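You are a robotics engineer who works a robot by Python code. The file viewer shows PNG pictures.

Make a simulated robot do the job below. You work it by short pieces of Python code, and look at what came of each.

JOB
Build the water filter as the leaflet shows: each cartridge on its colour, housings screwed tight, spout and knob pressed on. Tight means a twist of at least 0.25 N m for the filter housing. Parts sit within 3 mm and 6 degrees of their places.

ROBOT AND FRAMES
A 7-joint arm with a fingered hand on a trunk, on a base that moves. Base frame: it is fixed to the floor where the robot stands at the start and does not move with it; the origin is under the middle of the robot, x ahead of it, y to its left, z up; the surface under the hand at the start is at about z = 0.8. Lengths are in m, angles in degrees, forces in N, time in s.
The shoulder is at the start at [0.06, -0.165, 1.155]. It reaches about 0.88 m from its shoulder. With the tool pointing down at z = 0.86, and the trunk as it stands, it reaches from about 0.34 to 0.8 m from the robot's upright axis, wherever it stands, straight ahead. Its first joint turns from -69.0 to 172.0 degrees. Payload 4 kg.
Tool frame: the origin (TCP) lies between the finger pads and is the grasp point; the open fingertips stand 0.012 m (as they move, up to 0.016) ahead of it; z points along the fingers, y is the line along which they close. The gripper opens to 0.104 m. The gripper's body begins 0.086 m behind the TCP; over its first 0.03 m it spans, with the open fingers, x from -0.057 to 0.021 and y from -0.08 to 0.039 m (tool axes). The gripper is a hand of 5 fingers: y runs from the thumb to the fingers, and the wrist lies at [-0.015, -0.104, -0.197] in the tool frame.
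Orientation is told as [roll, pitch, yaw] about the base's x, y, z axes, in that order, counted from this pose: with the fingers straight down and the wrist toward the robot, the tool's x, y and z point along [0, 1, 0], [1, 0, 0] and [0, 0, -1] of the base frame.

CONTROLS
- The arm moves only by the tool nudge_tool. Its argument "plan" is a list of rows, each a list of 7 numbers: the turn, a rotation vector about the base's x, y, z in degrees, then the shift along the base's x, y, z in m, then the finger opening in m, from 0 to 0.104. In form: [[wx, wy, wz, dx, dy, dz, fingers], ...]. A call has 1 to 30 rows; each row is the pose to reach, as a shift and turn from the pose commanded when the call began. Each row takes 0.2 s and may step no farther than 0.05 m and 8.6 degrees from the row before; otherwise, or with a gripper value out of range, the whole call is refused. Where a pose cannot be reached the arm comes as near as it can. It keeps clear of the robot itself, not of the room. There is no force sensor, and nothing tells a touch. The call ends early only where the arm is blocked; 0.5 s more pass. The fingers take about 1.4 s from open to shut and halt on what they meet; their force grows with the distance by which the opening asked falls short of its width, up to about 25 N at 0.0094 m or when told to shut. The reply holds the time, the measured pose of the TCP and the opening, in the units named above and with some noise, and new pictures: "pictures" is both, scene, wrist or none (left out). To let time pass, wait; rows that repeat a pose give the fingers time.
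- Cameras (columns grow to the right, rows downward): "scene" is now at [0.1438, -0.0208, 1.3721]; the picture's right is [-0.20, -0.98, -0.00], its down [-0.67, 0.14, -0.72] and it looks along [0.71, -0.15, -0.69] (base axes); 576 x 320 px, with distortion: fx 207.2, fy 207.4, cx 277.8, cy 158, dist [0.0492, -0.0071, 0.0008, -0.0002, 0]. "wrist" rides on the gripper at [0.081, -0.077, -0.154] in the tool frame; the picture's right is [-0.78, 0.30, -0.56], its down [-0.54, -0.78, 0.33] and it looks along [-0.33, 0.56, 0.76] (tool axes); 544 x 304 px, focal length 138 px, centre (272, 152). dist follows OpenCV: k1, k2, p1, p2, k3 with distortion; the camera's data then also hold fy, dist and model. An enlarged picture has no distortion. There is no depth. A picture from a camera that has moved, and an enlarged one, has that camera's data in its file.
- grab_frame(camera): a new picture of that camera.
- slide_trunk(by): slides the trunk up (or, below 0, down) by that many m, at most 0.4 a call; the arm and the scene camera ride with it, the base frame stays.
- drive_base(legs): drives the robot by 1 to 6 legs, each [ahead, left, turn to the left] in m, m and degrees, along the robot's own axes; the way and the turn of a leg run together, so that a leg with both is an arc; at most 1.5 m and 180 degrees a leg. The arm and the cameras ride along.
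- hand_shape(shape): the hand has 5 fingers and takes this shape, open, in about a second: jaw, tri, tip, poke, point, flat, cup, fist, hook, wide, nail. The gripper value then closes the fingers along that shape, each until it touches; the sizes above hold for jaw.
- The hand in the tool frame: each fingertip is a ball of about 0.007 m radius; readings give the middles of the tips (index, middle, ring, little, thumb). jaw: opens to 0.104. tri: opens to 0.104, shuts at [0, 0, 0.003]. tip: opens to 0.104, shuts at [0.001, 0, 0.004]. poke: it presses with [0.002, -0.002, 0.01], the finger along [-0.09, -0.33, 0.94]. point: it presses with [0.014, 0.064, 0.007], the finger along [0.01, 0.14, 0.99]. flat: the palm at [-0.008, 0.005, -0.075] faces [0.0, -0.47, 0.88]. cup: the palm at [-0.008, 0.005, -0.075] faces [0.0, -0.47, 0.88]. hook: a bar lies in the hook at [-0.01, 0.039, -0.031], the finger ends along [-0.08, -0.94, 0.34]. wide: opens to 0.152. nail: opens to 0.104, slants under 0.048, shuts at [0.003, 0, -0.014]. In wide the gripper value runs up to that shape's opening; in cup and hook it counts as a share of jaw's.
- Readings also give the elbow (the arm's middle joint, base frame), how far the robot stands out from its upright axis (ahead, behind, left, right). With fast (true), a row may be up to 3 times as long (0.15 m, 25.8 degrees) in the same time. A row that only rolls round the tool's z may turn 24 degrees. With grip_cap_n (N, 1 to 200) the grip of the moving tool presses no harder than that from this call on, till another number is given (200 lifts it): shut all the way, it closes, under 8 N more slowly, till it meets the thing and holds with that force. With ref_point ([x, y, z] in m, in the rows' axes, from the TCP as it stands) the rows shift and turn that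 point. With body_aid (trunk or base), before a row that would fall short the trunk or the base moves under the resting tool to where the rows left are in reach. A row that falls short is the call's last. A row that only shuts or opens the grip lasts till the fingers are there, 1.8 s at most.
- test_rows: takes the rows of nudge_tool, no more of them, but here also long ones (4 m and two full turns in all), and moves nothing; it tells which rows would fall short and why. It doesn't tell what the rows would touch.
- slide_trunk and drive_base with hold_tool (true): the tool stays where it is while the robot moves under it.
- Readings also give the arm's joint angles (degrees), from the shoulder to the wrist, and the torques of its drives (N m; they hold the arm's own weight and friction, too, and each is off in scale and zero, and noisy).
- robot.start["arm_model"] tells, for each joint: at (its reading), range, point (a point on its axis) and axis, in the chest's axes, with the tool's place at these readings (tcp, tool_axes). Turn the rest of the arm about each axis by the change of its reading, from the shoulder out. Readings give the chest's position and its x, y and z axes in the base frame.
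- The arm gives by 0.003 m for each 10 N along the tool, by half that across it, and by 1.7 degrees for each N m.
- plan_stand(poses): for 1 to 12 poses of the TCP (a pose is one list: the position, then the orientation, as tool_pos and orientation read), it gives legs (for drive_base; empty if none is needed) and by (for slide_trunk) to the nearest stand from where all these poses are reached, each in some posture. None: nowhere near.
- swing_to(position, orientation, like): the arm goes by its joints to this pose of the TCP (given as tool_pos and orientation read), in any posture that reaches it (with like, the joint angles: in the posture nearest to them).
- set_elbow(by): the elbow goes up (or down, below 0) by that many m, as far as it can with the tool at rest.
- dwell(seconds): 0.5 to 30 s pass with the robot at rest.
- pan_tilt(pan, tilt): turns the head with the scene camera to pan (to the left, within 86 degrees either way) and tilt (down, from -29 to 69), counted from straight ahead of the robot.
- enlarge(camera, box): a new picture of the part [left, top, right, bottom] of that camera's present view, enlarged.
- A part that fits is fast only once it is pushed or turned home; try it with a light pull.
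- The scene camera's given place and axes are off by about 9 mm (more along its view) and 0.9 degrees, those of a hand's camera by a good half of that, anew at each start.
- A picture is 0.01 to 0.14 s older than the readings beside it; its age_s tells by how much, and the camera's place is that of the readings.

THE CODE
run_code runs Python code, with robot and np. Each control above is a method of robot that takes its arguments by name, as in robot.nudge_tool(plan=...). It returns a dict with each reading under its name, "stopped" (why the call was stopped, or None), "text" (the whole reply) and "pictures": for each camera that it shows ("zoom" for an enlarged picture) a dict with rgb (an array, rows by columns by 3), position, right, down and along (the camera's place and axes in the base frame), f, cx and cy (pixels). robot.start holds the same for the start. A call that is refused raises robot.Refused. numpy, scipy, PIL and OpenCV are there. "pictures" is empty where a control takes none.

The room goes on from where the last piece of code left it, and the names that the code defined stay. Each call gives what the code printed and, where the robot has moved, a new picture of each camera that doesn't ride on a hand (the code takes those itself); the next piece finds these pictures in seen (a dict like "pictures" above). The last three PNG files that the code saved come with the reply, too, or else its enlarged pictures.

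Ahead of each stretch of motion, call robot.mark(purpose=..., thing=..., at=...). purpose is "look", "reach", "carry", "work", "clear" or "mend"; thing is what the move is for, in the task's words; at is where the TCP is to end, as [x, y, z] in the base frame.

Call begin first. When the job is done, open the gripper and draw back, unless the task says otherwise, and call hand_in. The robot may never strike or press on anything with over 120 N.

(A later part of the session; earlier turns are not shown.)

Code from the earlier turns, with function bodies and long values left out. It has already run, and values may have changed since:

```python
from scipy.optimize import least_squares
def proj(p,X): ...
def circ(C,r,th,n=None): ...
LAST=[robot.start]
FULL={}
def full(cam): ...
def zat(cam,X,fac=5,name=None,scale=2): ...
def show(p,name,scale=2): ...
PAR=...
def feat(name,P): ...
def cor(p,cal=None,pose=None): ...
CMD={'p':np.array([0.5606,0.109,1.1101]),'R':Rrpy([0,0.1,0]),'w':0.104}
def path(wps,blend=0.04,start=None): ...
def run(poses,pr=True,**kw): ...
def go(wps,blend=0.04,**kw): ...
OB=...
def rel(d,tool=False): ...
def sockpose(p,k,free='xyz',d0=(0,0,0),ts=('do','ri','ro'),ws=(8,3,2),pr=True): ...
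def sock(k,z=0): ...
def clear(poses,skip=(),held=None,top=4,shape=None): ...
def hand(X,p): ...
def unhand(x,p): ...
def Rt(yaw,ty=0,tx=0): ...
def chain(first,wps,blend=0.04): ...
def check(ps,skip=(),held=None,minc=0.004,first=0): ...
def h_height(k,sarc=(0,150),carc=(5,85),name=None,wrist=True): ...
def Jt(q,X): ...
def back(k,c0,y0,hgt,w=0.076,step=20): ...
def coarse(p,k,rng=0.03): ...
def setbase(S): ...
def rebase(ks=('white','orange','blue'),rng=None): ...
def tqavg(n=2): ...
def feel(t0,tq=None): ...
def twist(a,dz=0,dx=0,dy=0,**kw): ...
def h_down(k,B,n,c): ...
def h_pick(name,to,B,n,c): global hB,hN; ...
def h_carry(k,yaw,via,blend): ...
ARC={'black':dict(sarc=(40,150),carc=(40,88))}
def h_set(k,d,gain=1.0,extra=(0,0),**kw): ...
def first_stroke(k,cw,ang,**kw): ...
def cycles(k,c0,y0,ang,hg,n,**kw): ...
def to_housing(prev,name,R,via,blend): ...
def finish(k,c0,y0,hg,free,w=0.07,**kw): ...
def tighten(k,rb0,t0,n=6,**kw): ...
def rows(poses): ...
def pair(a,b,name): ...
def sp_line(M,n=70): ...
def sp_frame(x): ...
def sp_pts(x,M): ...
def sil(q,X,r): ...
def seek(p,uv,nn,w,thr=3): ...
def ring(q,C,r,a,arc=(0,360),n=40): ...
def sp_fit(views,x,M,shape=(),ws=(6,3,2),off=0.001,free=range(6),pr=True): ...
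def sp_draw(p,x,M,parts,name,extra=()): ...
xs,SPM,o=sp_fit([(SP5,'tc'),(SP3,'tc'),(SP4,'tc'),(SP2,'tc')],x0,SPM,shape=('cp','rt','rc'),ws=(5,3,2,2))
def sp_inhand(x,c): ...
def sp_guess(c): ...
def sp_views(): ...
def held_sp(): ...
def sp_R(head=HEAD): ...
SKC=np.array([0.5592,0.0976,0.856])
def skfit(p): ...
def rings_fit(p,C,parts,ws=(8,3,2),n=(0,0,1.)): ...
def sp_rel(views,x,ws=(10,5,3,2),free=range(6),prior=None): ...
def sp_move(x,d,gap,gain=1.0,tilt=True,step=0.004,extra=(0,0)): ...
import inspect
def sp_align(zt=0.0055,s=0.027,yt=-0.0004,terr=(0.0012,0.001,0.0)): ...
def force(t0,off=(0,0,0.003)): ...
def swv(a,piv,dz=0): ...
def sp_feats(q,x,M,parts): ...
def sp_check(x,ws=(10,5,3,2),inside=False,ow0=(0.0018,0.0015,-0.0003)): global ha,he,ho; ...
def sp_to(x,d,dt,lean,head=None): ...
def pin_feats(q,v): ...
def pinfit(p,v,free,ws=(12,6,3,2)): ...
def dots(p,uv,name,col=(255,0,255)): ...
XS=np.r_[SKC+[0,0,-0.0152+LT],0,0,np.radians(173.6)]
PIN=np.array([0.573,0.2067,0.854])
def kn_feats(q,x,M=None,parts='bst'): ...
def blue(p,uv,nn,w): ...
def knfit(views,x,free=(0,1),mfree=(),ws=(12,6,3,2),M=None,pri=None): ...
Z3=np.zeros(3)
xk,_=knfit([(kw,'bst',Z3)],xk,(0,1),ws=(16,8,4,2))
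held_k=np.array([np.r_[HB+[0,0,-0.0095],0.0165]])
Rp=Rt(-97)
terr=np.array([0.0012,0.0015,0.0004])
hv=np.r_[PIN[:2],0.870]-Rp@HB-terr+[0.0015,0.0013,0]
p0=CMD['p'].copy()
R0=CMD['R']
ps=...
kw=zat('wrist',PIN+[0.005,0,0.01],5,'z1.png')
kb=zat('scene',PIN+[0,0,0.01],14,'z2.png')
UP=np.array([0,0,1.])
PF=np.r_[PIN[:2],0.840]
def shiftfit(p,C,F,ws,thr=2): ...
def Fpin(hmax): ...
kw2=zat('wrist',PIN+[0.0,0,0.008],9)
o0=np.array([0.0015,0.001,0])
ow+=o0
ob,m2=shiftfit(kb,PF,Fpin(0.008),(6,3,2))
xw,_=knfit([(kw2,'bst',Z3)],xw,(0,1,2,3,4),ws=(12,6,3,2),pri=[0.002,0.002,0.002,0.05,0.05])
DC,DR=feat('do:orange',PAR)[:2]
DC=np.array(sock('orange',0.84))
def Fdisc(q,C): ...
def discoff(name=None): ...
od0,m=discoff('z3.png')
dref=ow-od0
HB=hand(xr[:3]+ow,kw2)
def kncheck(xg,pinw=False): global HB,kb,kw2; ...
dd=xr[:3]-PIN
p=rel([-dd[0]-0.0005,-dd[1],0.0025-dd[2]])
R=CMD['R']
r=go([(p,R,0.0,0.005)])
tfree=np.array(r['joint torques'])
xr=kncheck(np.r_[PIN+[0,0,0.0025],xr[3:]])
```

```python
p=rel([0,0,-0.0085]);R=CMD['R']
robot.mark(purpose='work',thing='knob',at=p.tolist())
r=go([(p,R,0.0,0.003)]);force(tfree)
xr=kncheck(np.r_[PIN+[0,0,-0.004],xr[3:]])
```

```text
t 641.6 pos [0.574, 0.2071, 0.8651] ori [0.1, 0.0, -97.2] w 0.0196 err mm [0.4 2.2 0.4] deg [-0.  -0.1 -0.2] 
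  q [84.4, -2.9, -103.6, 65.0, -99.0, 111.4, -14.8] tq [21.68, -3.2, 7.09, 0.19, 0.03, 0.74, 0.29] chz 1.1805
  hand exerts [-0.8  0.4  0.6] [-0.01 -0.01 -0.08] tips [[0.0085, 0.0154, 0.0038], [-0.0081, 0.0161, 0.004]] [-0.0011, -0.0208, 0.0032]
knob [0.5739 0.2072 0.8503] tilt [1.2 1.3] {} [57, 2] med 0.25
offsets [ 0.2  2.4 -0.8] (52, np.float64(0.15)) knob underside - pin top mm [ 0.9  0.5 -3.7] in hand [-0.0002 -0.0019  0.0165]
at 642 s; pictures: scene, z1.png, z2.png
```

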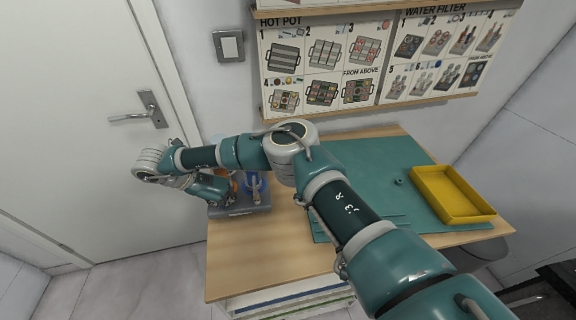

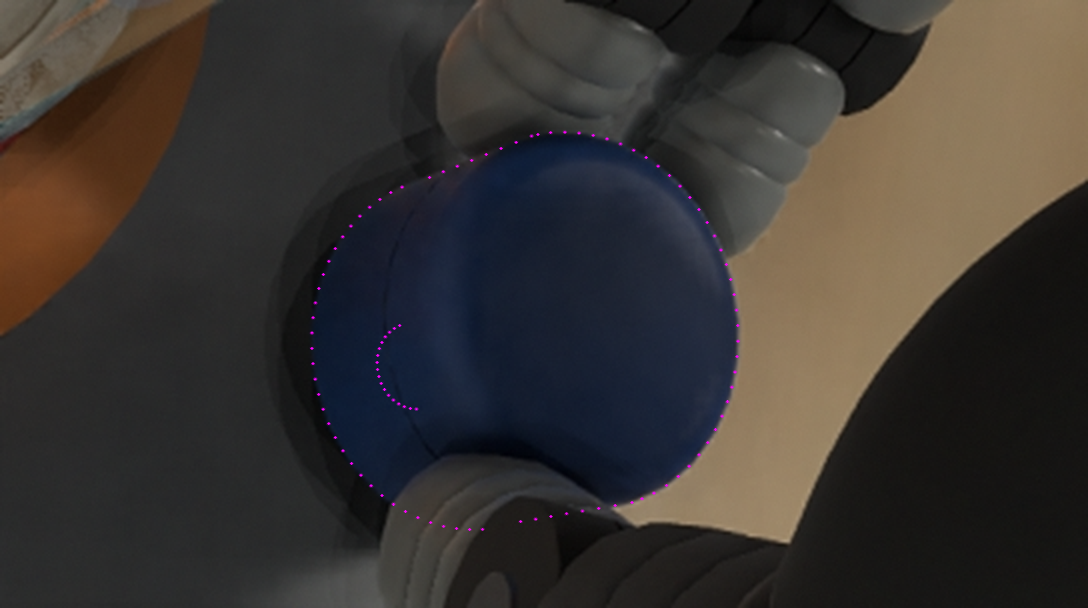

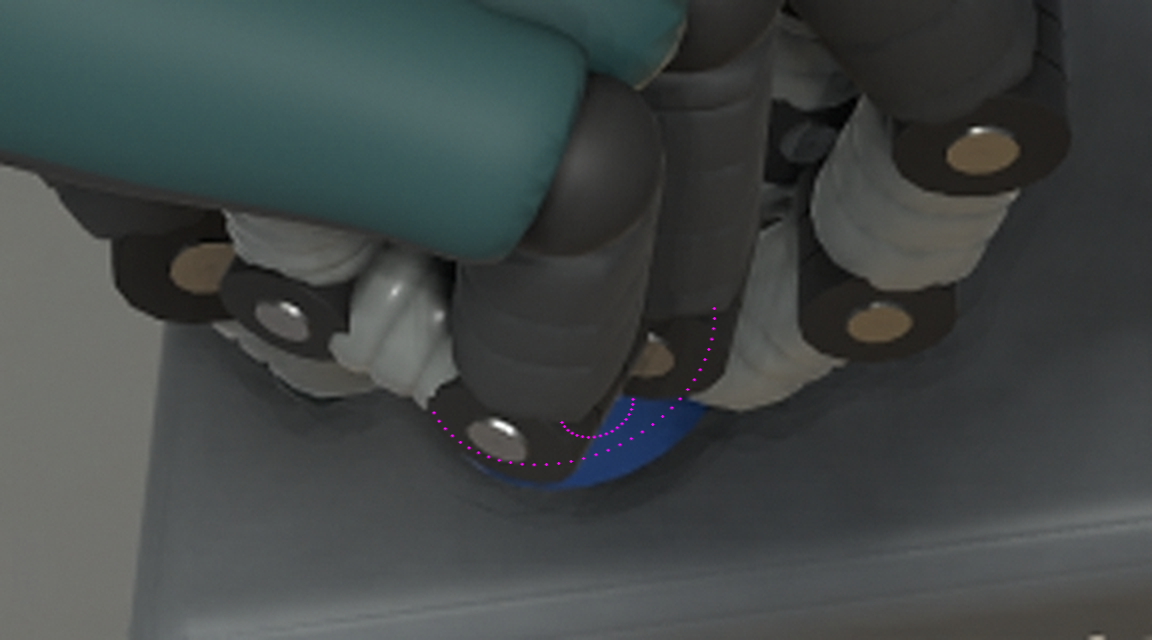

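```python
p=rel([0,0,-0.0105]);R=CMD['R']
robot.mark(purpose='work',thing='knob',at=p.tolist())
r=go([(p,R,0.0,0.0025)]);force(tfree)
xr=kncheck(np.r_[PIN+[0,0,-0.012],0,0])
```

```text
t 642.8 pos [0.5753, 0.2073, 0.8587] ori [0.3, 0.1, -97.1] w 0.0189 err mm [1.7 2.4 4.5] deg [ 0.1 -0.3 -0.1] 
  q [83.8, -3.2, -104.0, 64.2, -99.4, 110.8, -15.1] tq [16.79, -2.81, 4.63, 0.13, 0.28, -0.03, 0.1] chz 1.1805
  hand exerts [-0.6 -0.9 -9.8] [-0.04 -0.02  0.07] tips [[0.009, 0.0142, 0.004], [-0.0091, 0.0149, 0.0039]] [0.0006, -0.0193, 0.0025]
knob [0.5735 0.207  0.8432] tilt [-2.5 -1. ] {} [60, 11] med 0.42
offsets [ 0.7  0.9 -0.2] (52, np.float64(0.09)) knob underside - pin top mm [  0.5   0.3 -10.8] in hand [-0.0008 -0.0015  0.0171]
at 643 s; pictures: scene, z1.png, z2.png
```

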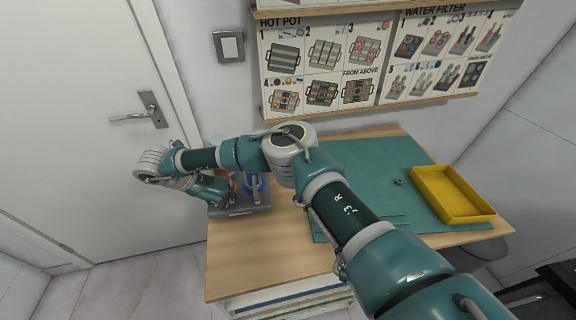

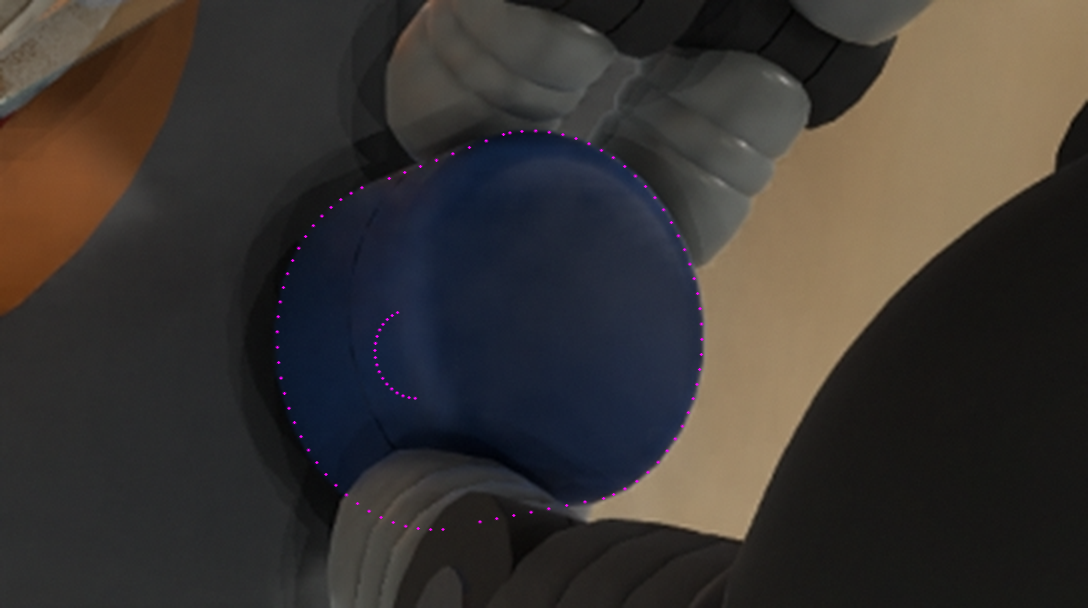

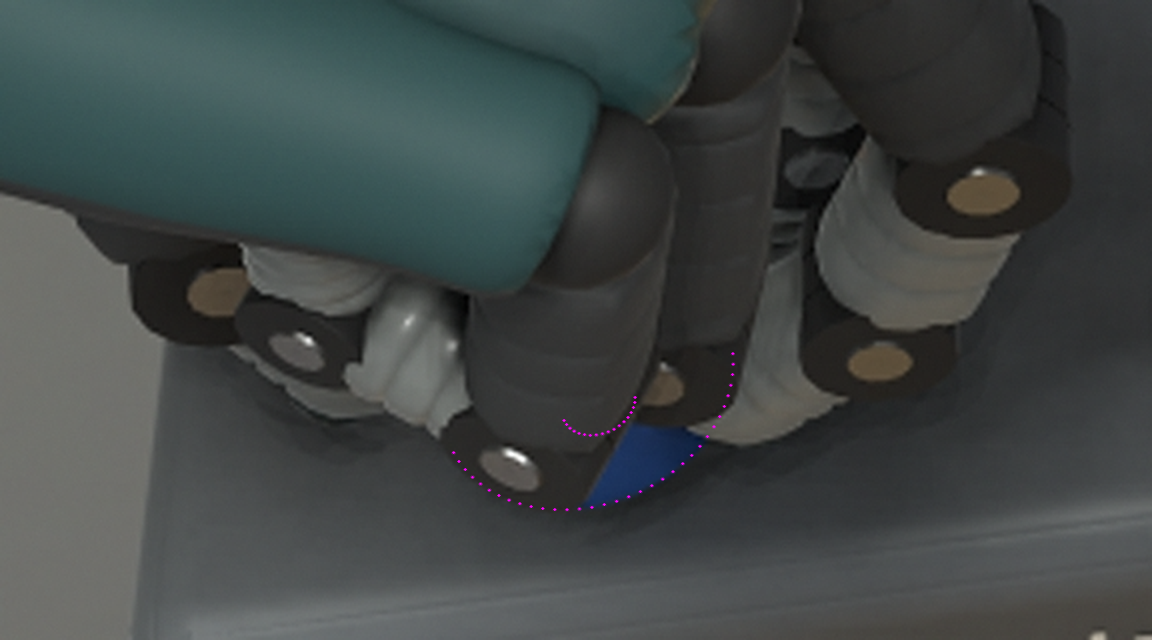

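```python
p=rel([0,0,-0.002]);R=CMD['R']
robot.mark(purpose='work',thing='knob',at=p.tolist())
r=run([(p,R,0.0)],grip_cap_n=16);force(tfree)
xr=kncheck(np.r_[PIN+[0,0,-0.011],0,0]);zpress=LAST[0]['tool_pos'][2];import shutil;shutil.copy('z1.png','z3.png')
p2=np.r_[p[:2],zpress+0.0012]
robot.mark(purpose='work',thing='knob',at=p2.tolist())
r=go([(p2,R,0.0,0.003)]);force(tfree)
xr=kncheck(np.r_[PIN+[0,0,-0.011],0,0])
```

```text
t 643.3 pos [0.5746, 0.2074, 0.8575] ori [0.4, 0.1, -97.1] w 0.0193 err mm [1.  2.5 5.3] deg [ 0.1 -0.4 -0.1] 
  q [83.7, -3.3, -104.0, 63.9, -99.5, 110.7, -15.2] tq [15.31, -2.58, 4.71, 0.29, 0.53, -0.18, 0.16] chz 1.1805
  hand exerts [ -1.3  -0.7 -11.6] [-0.02 -0.01 -0.06] tips [[0.009, 0.0142, 0.004], [-0.0102, 0.0153, 0.0029]] [-0.0011, -0.0205, 0.003]
knob [0.5735 0.207  0.843 ] tilt [-1.7 -0.9] {} [60, 11] med 0.32
offsets [ 0.   0.7 -0. ] (54, np.float64(0.11)) knob underside - pin top mm [  0.5   0.3 -11. ] in hand [-0.0011 -0.0016  0.0162]
t 644.2 pos [0.5756, 0.2061, 0.8602] ori [0.3, 0.1, -97.1] w 0.0185 err mm [2.  1.2 1.5] deg [ 0.1 -0.3 -0.1] 
  q [83.9, -3.2, -103.9, 64.4, -99.3, 110.9, -15.0] tq [19.78, -2.82, 6.8, 0.27, 0.37, 0.67, 0.21] chz 1.1812
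  hand exerts [-1.9 -0.2 -2. ] [ 0.01  0.03 -0.08] tips [[0.0089, 0.0155, 0.004], [-0.0099, 0.0158, 0.0046]] [-0.0004, -0.0192, 0.0029]
knob [0.5735 0.2069 0.8432] tilt [-1.9 -0.5] {} [58, 13] med 0.35
offsets [ 2.2  1.9 -0.8] (52, np.float64(0.12)) knob underside - pin top mm [  0.5   0.2 -10.8] in hand [-0.001  -0.0012  0.0176]
at 644 s; pictures: scene, z3.png, z1.png, z2.png
```

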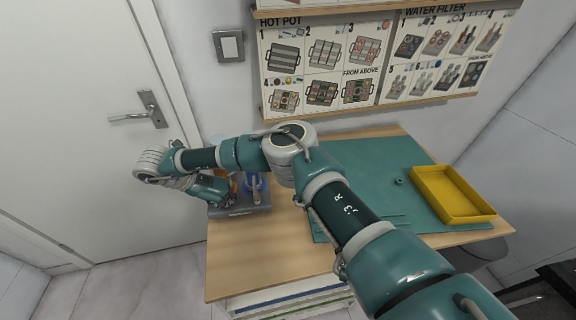

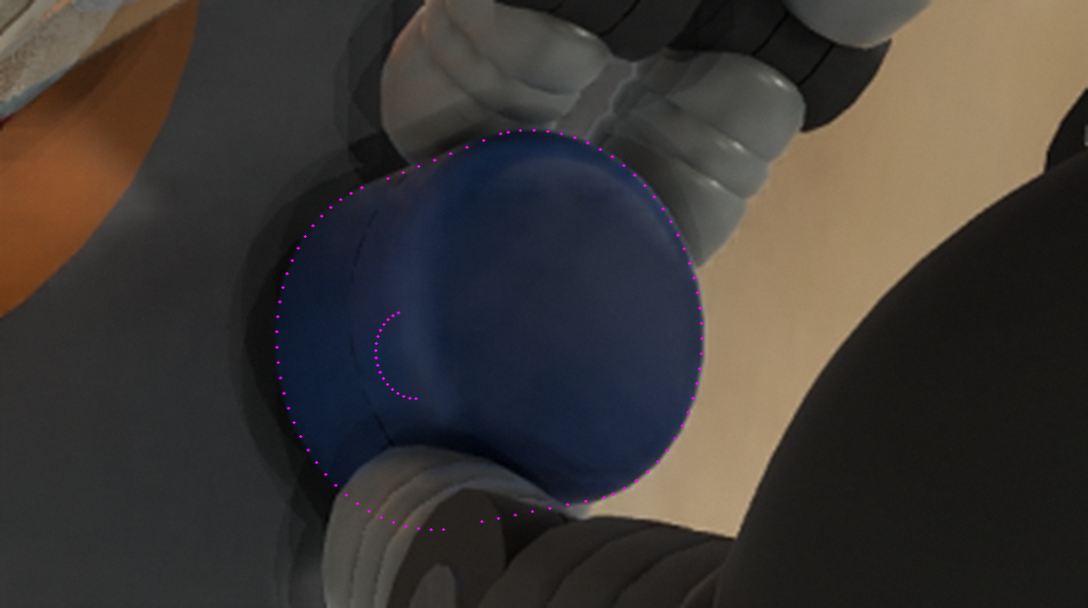

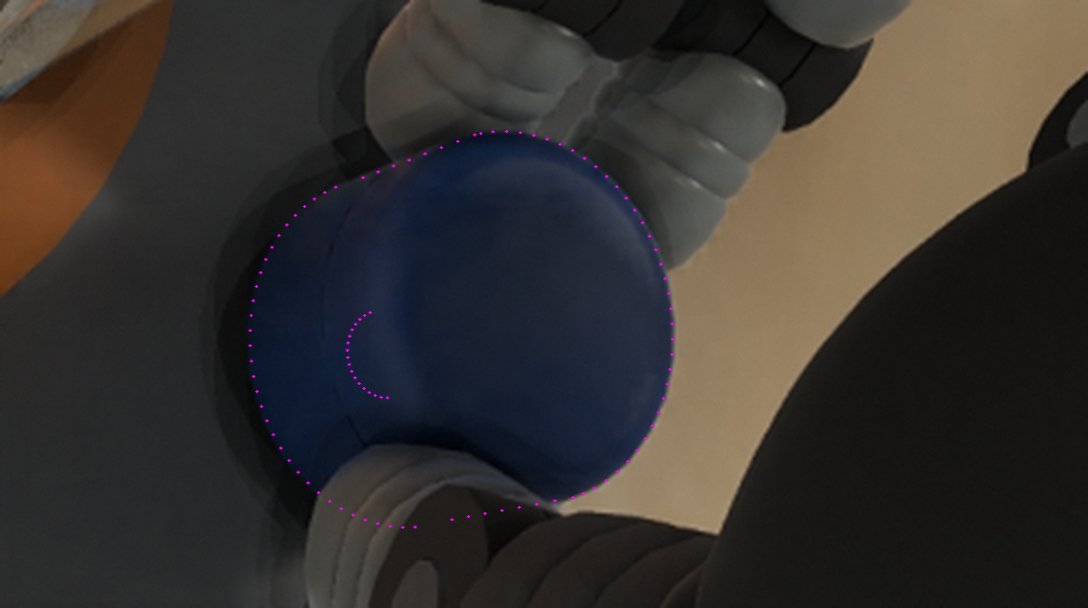

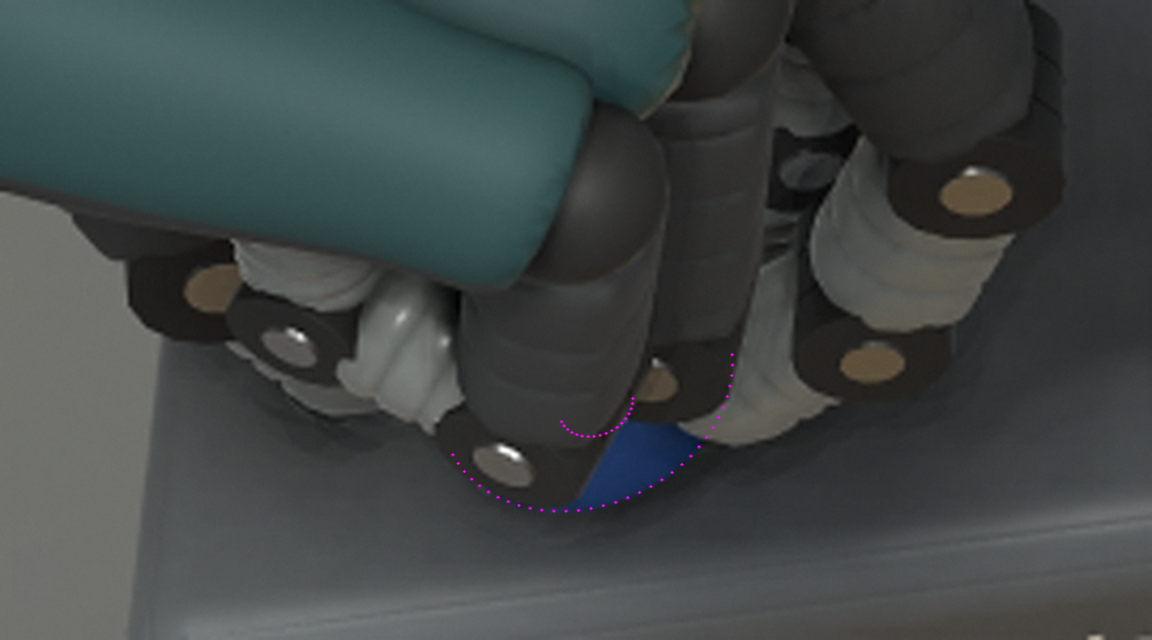

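```python
p2=rel([0,0,0.0022])
robot.mark(purpose='work',thing='knob',at=p2.tolist())
r=run([(rel([0,0,0.0011]),R,0.0),(p2,R,0.0)]);force(tfree)
xr=kncheck(np.r_[PIN+[0,0,-0.0105],0,0])
```

```text
t 644.8 pos [0.5753, 0.2066, 0.8601] ori [0.0, 0.2, -97.1] w 0.0182 err mm [ 1.7  1.7 -0.8] deg [ 0.2 -0.  -0.1] 
  q [84.0, -3.1, -103.9, 64.5, -99.1, 111.0, -15.0] tq [22.79, -2.79, 7.8, -0.42, 0.11, 1.14, 0.32] chz 1.1805
  hand exerts [-1.2 -0.1  3.5] [ 0.04  0.08 -0.17] tips [[0.0087, 0.0139, 0.004], [-0.0103, 0.0163, 0.0036]] [-0.0004, -0.0192, 0.0029]
knob [0.5734 0.2071 0.8431] tilt [-1.7 -1. ] {} [60, 18] med 0.41
offsets [ 2.2  1.8 -0.8] (56, np.float64(0.16)) knob underside - pin top mm [  0.4   0.4 -10.9] in hand [-0.001  -0.0013  0.0182]
at 645 s; pictures: scene, z1.png, z2.png
```

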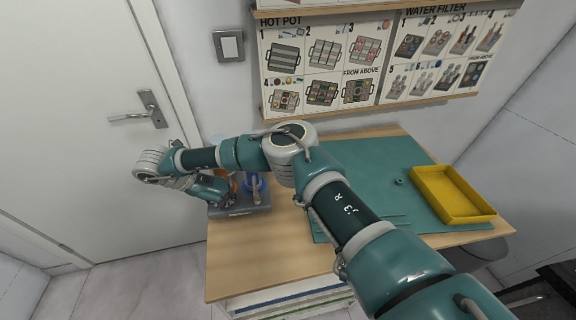

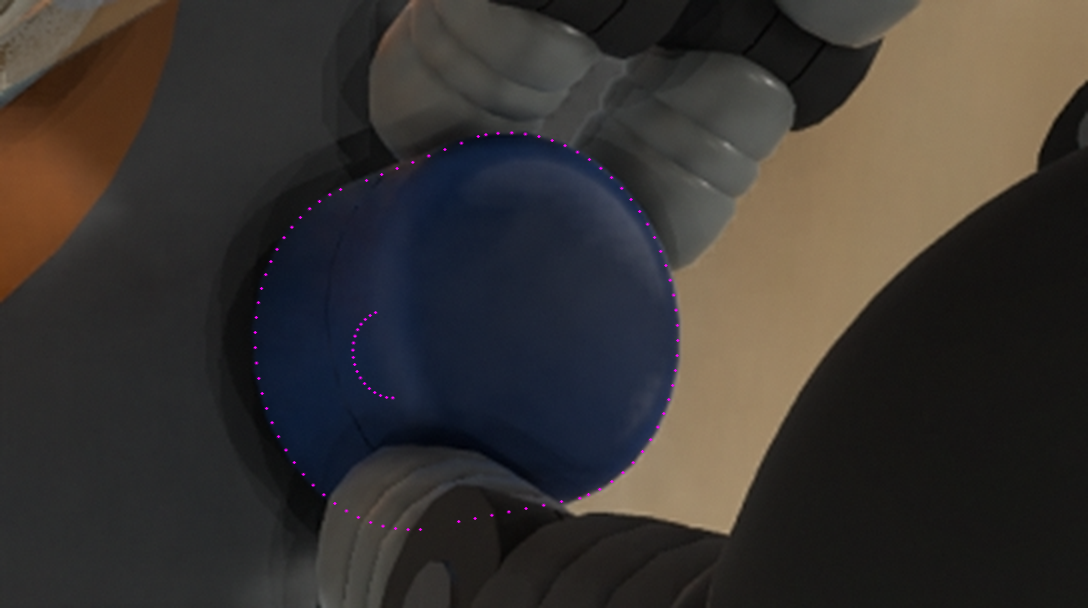

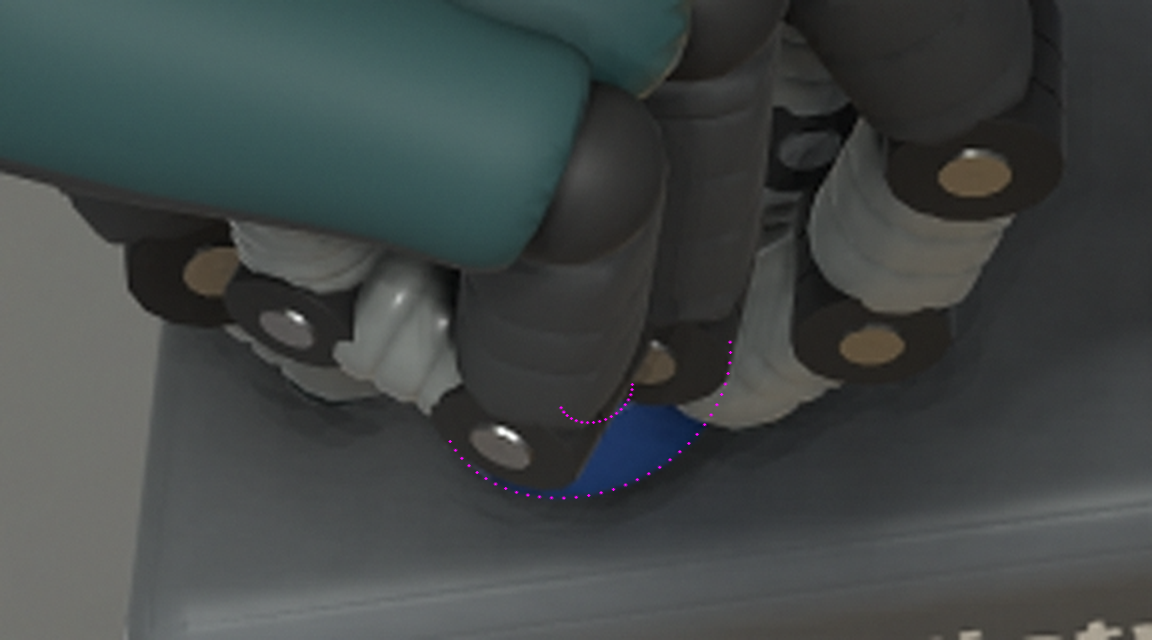

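```python
p2=rel([0,0,0.0035])
robot.mark(purpose='work',thing='knob',at=p2.tolist())
r=run([(rel([0,0,-0.0005]),R,0.0),(rel([0,0,0.0005]),R,0.0),(rel([0,0,0.002]),R,0.0),(p2,R,0.0)],grip_cap_n=2);force(tfree)
xr=kncheck(np.r_[PIN+[0,0,-0.010],0,0])
```

```text
t 646.0 pos [0.575, 0.2063, 0.8636] ori [0.0, 0.0, -97.1] w 0.0192 err mm [ 1.4  1.4 -0.8] deg [ 0.   0.  -0.1] 
  q [84.3, -3.0, -103.7, 64.8, -99.0, 111.3, -14.8] tq [23.52, -2.55, 8.58, 0.25, -0.1, 1.06, 0.25] chz 1.1806
  hand exerts [-0.7  0.6  5.1] [ 0.06  0.05 -0.03] tips [[0.0092, 0.0153, 0.0039], [-0.0094, 0.0169, 0.0037]] [-0.0008, -0.0214, 0.0027]
knob [0.5735 0.2069 0.8431] tilt [-1.9 -0.5] {} [63, 28] med 0.29
offsets [ 1.3  0.7 -0.2] (55, np.float64(0.09)) knob underside - pin top mm [  0.5   0.2 -10.9] in hand [-0.0006 -0.0017  0.021 ]
at 646 s; pictures: scene, z1.png, z2.png
```

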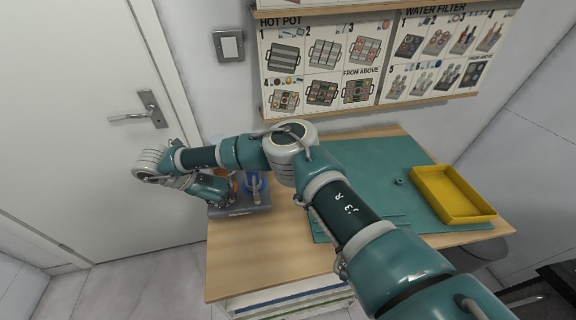

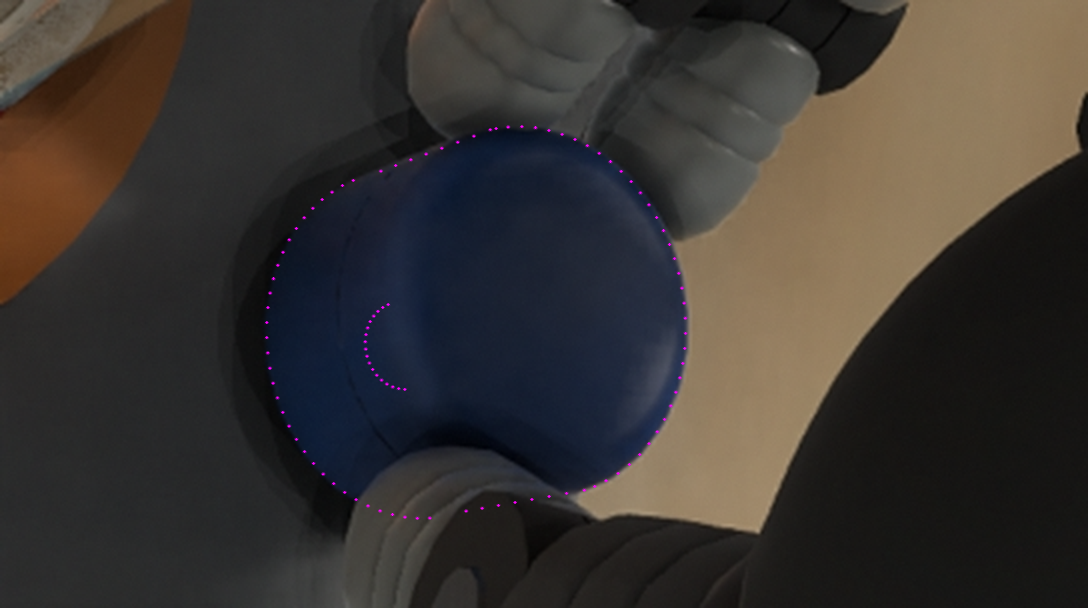

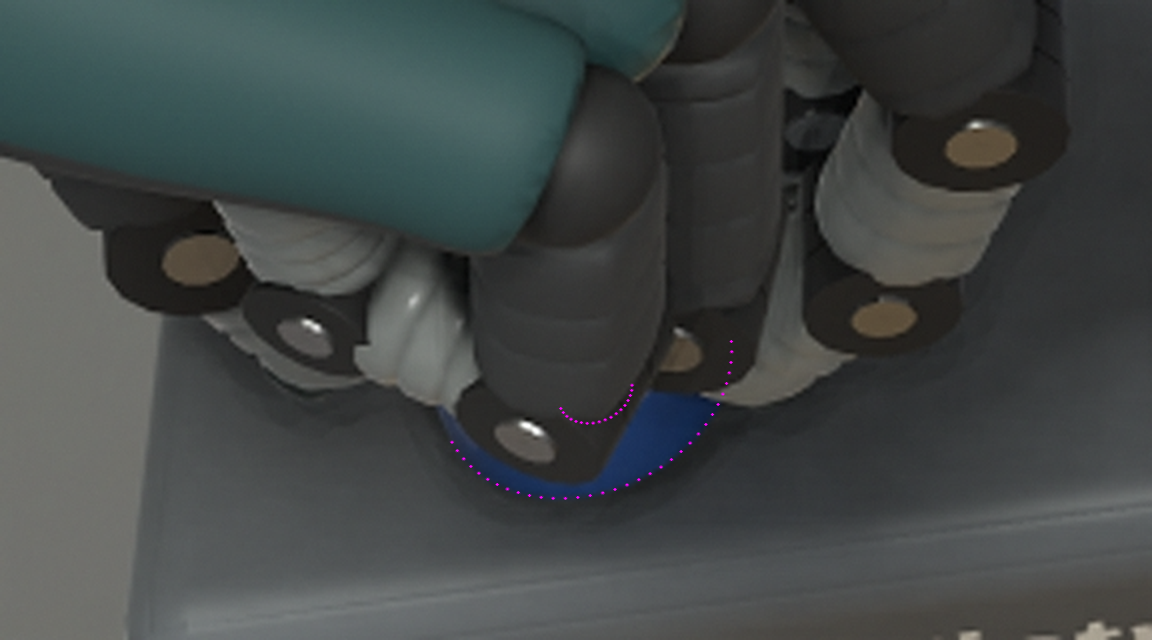

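```python
p0=CMD['p'].copy();R0=CMD['R'];OB['knob']=[PIN[0],PIN[1],0.0138,0.843,0.862]
end=np.array([0.44,-0.08,1.07])
ps=chain([(p0.copy(),R0,0.036)],[(p0+[-0.003,0,0.035],R0,0.04,0.025),(p0+[-0.035,0,0.18],R0,0.05),(end,Rt(-65),0.09)],[0.012,0.05])
check(ps,skip=('knob','knobpin','base'),minc=0.01)
robot.mark(purpose='clear',thing='knob',at=end.tolist())
r=run(ps,grip_cap_n=25)
a=zat('scene',[0.63,0.14,0.9],3.2,'z1.png');kb=zat('scene',PIN,18,'z2.png');b3=zat('scene',SKC+[-0.02,0,0.06],7);sp_draw(b3,XS,SPM,'tc','z3.png')
```

```text
14 rows: every row is in reach | [('h_orange', (0.0162, 0)), ('c_orange', (0.0275, 0)), ('boss_orange', (0.0291, 0)), ('mat', (0.0416, 0))]
t 650.0 pos [0.441, -0.0784, 1.0701] ori [0.3, 0.3, -65.1] w 0.091 err mm [1.  1.6 0.1] deg [ 0.4 -0.1 -0.1] 
  q [140.3, 53.7, -127.7, 134.1, -92.7, 101.3, -46.3] tq [13.82, -7.25, 6.66, -2.39, -0.5, 0.57, 0.2] chz 1.184
at 650 s; pictures: scene, z1.png, z2.png, z3.png
```

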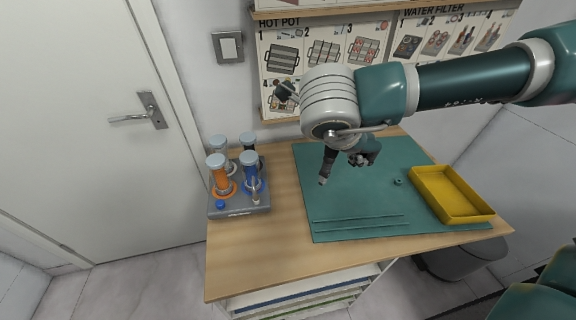

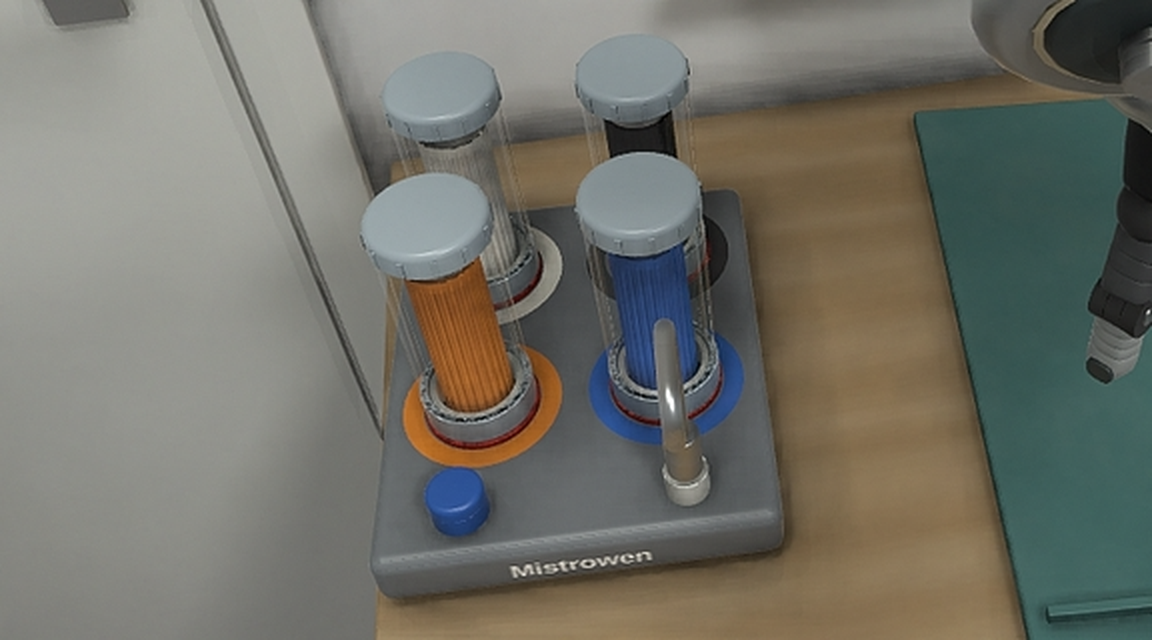

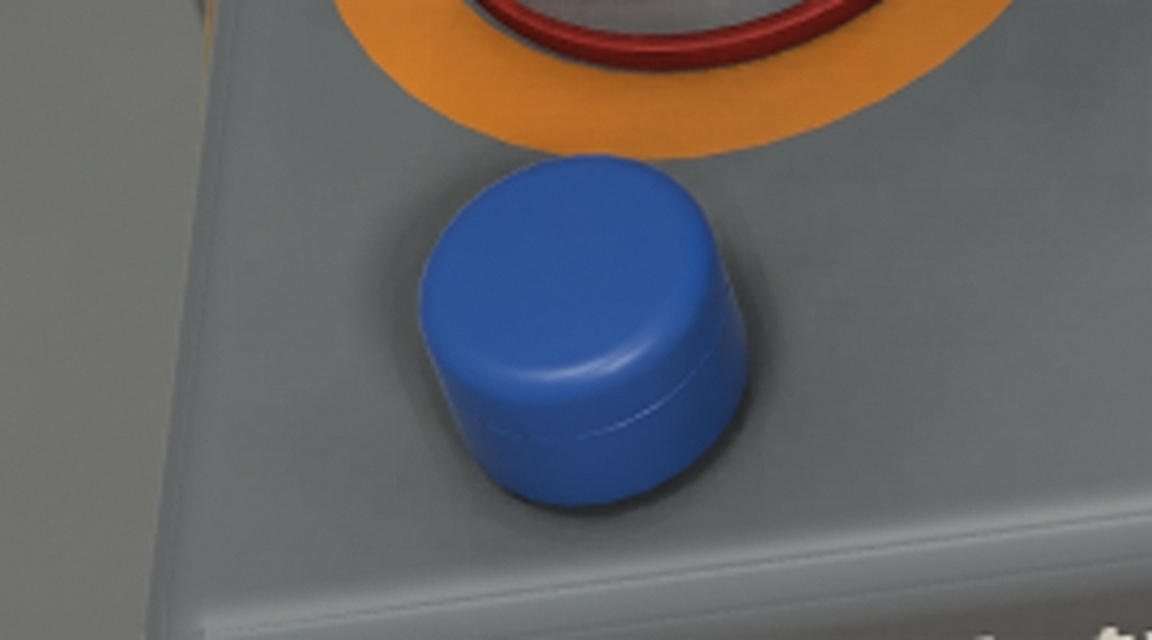

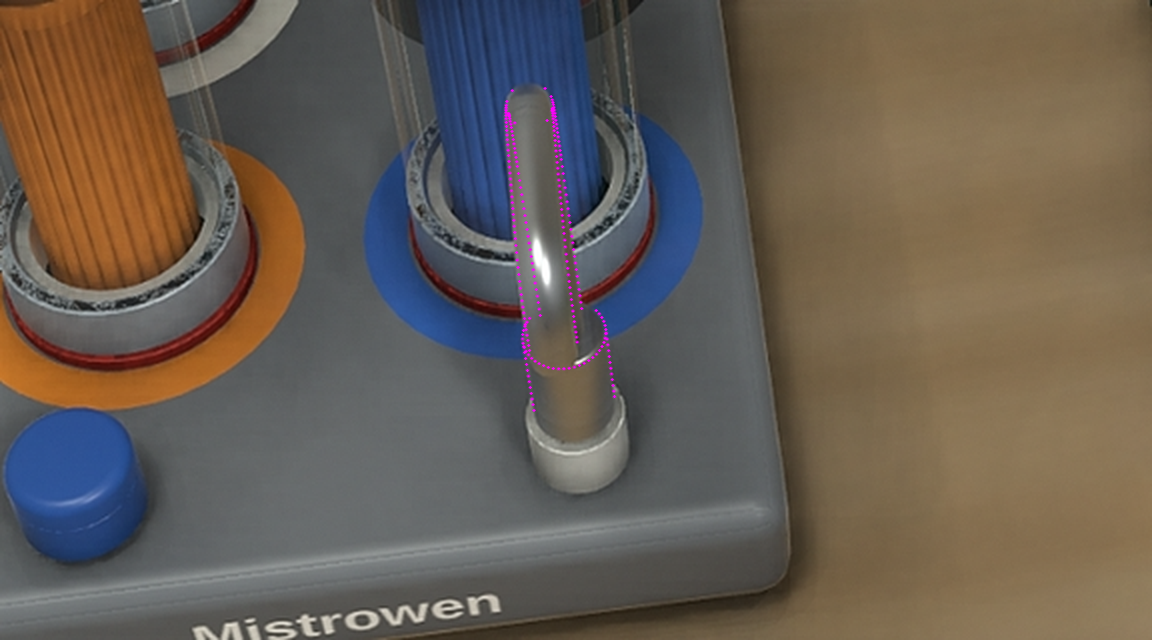

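```python
x,_=knfit([(kb,'bst',ob)],np.r_[PIN+[0,0,-0.011],0,0],(1,2,3,4),ws=(8,4,3,2));print('knob underside - pin top mm',((x[:3]-PIN)*1e3).round(1))
for k in ('white','black','orange','blue'):
    try: h_height(k,wrist=False,**ARC.get(k,{}))
    except Exception as e: print(k,e)
a=zat('scene',[0.53,-0.38,0.82],2.4,'z1.png')
a=robot.enlarge(camera='scene',box=[385,0,525,70])['pictures']['zoom'];show(a,'z2.png')
full('wrist');show(FULL['wrist'],'z3.png')
```

```text
knob [0.573  0.2067 0.8436] tilt [-0.   0.1] {} [86] med 0.25
knob underside - pin top mm [  0.    0.  -10.4]
at 650 s; pictures: z1.png, z2.png, z3.png
```

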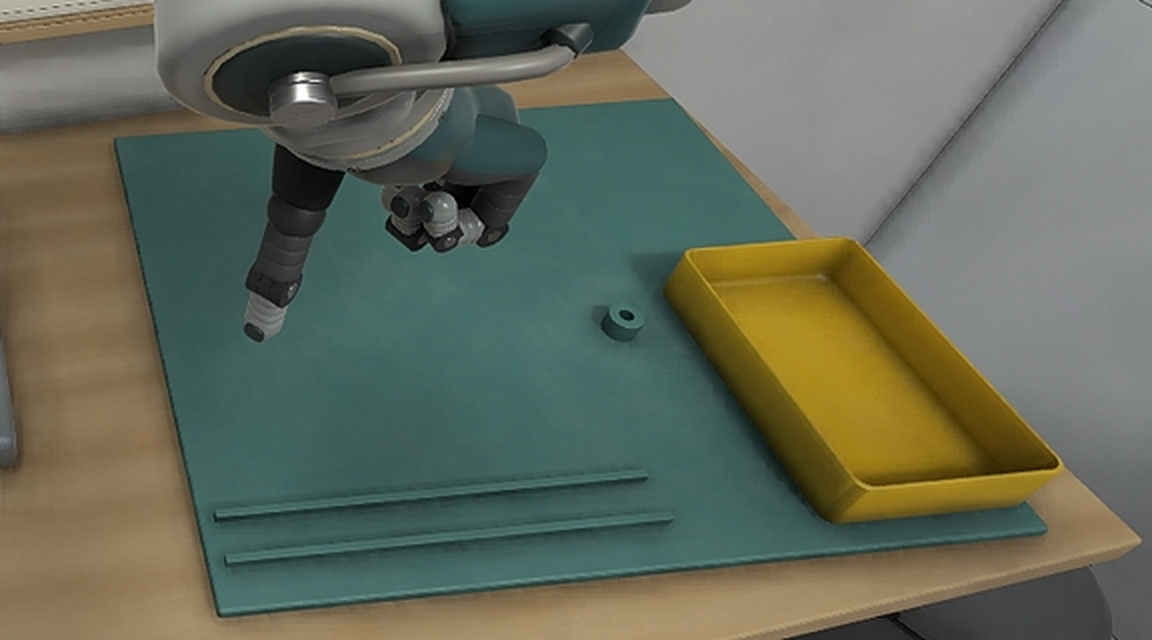

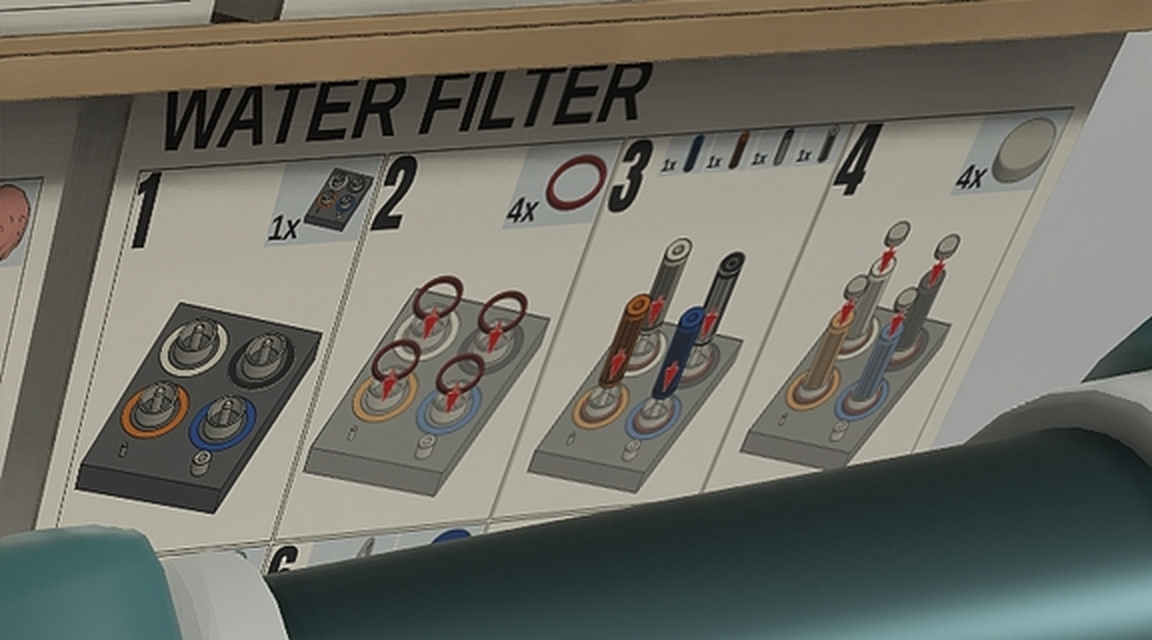

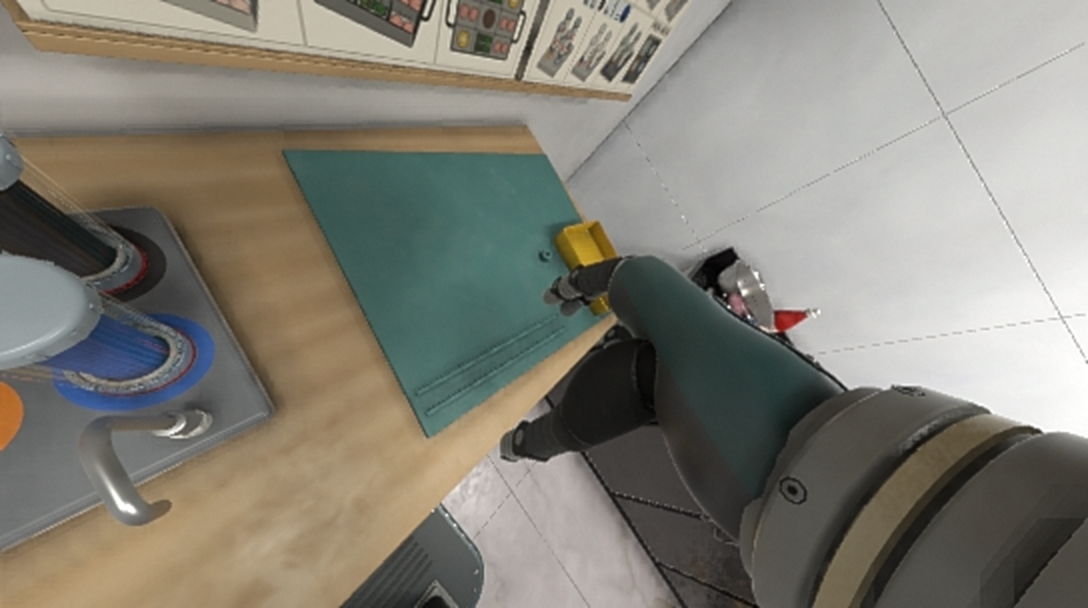

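```python
for k in ('white','black','orange','blue'):
    print(k,h_height(k,wrist=False,**ARC.get(k,{})))
a=zat('scene',[0.68,0.14,0.85],6,'z1.png')
```

```text
white [np.float64(4.0), array([0.3, 0.1])]
black [np.float64(3.8), array([0.3, 0.1])]
orange [np.float64(4.0), array([0.1, 0.1])]
blue [np.float64(4.0), array([0.2, 0. ])]
at 650 s; pictures: z1.png
```

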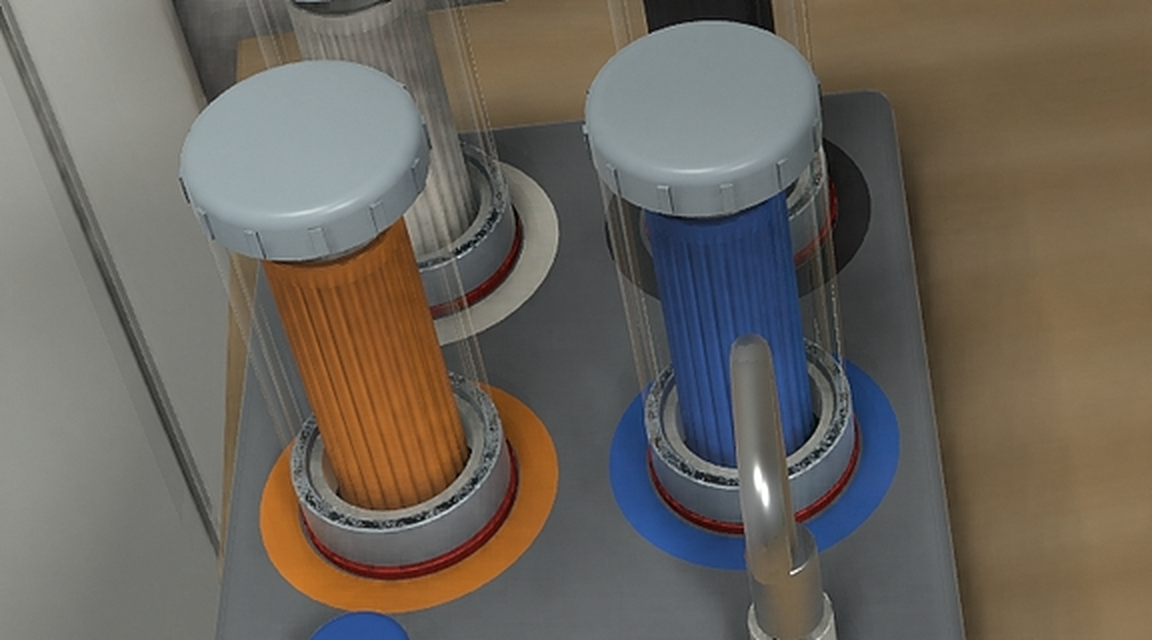

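Request:
hand_in()

```text
Handed in.
```

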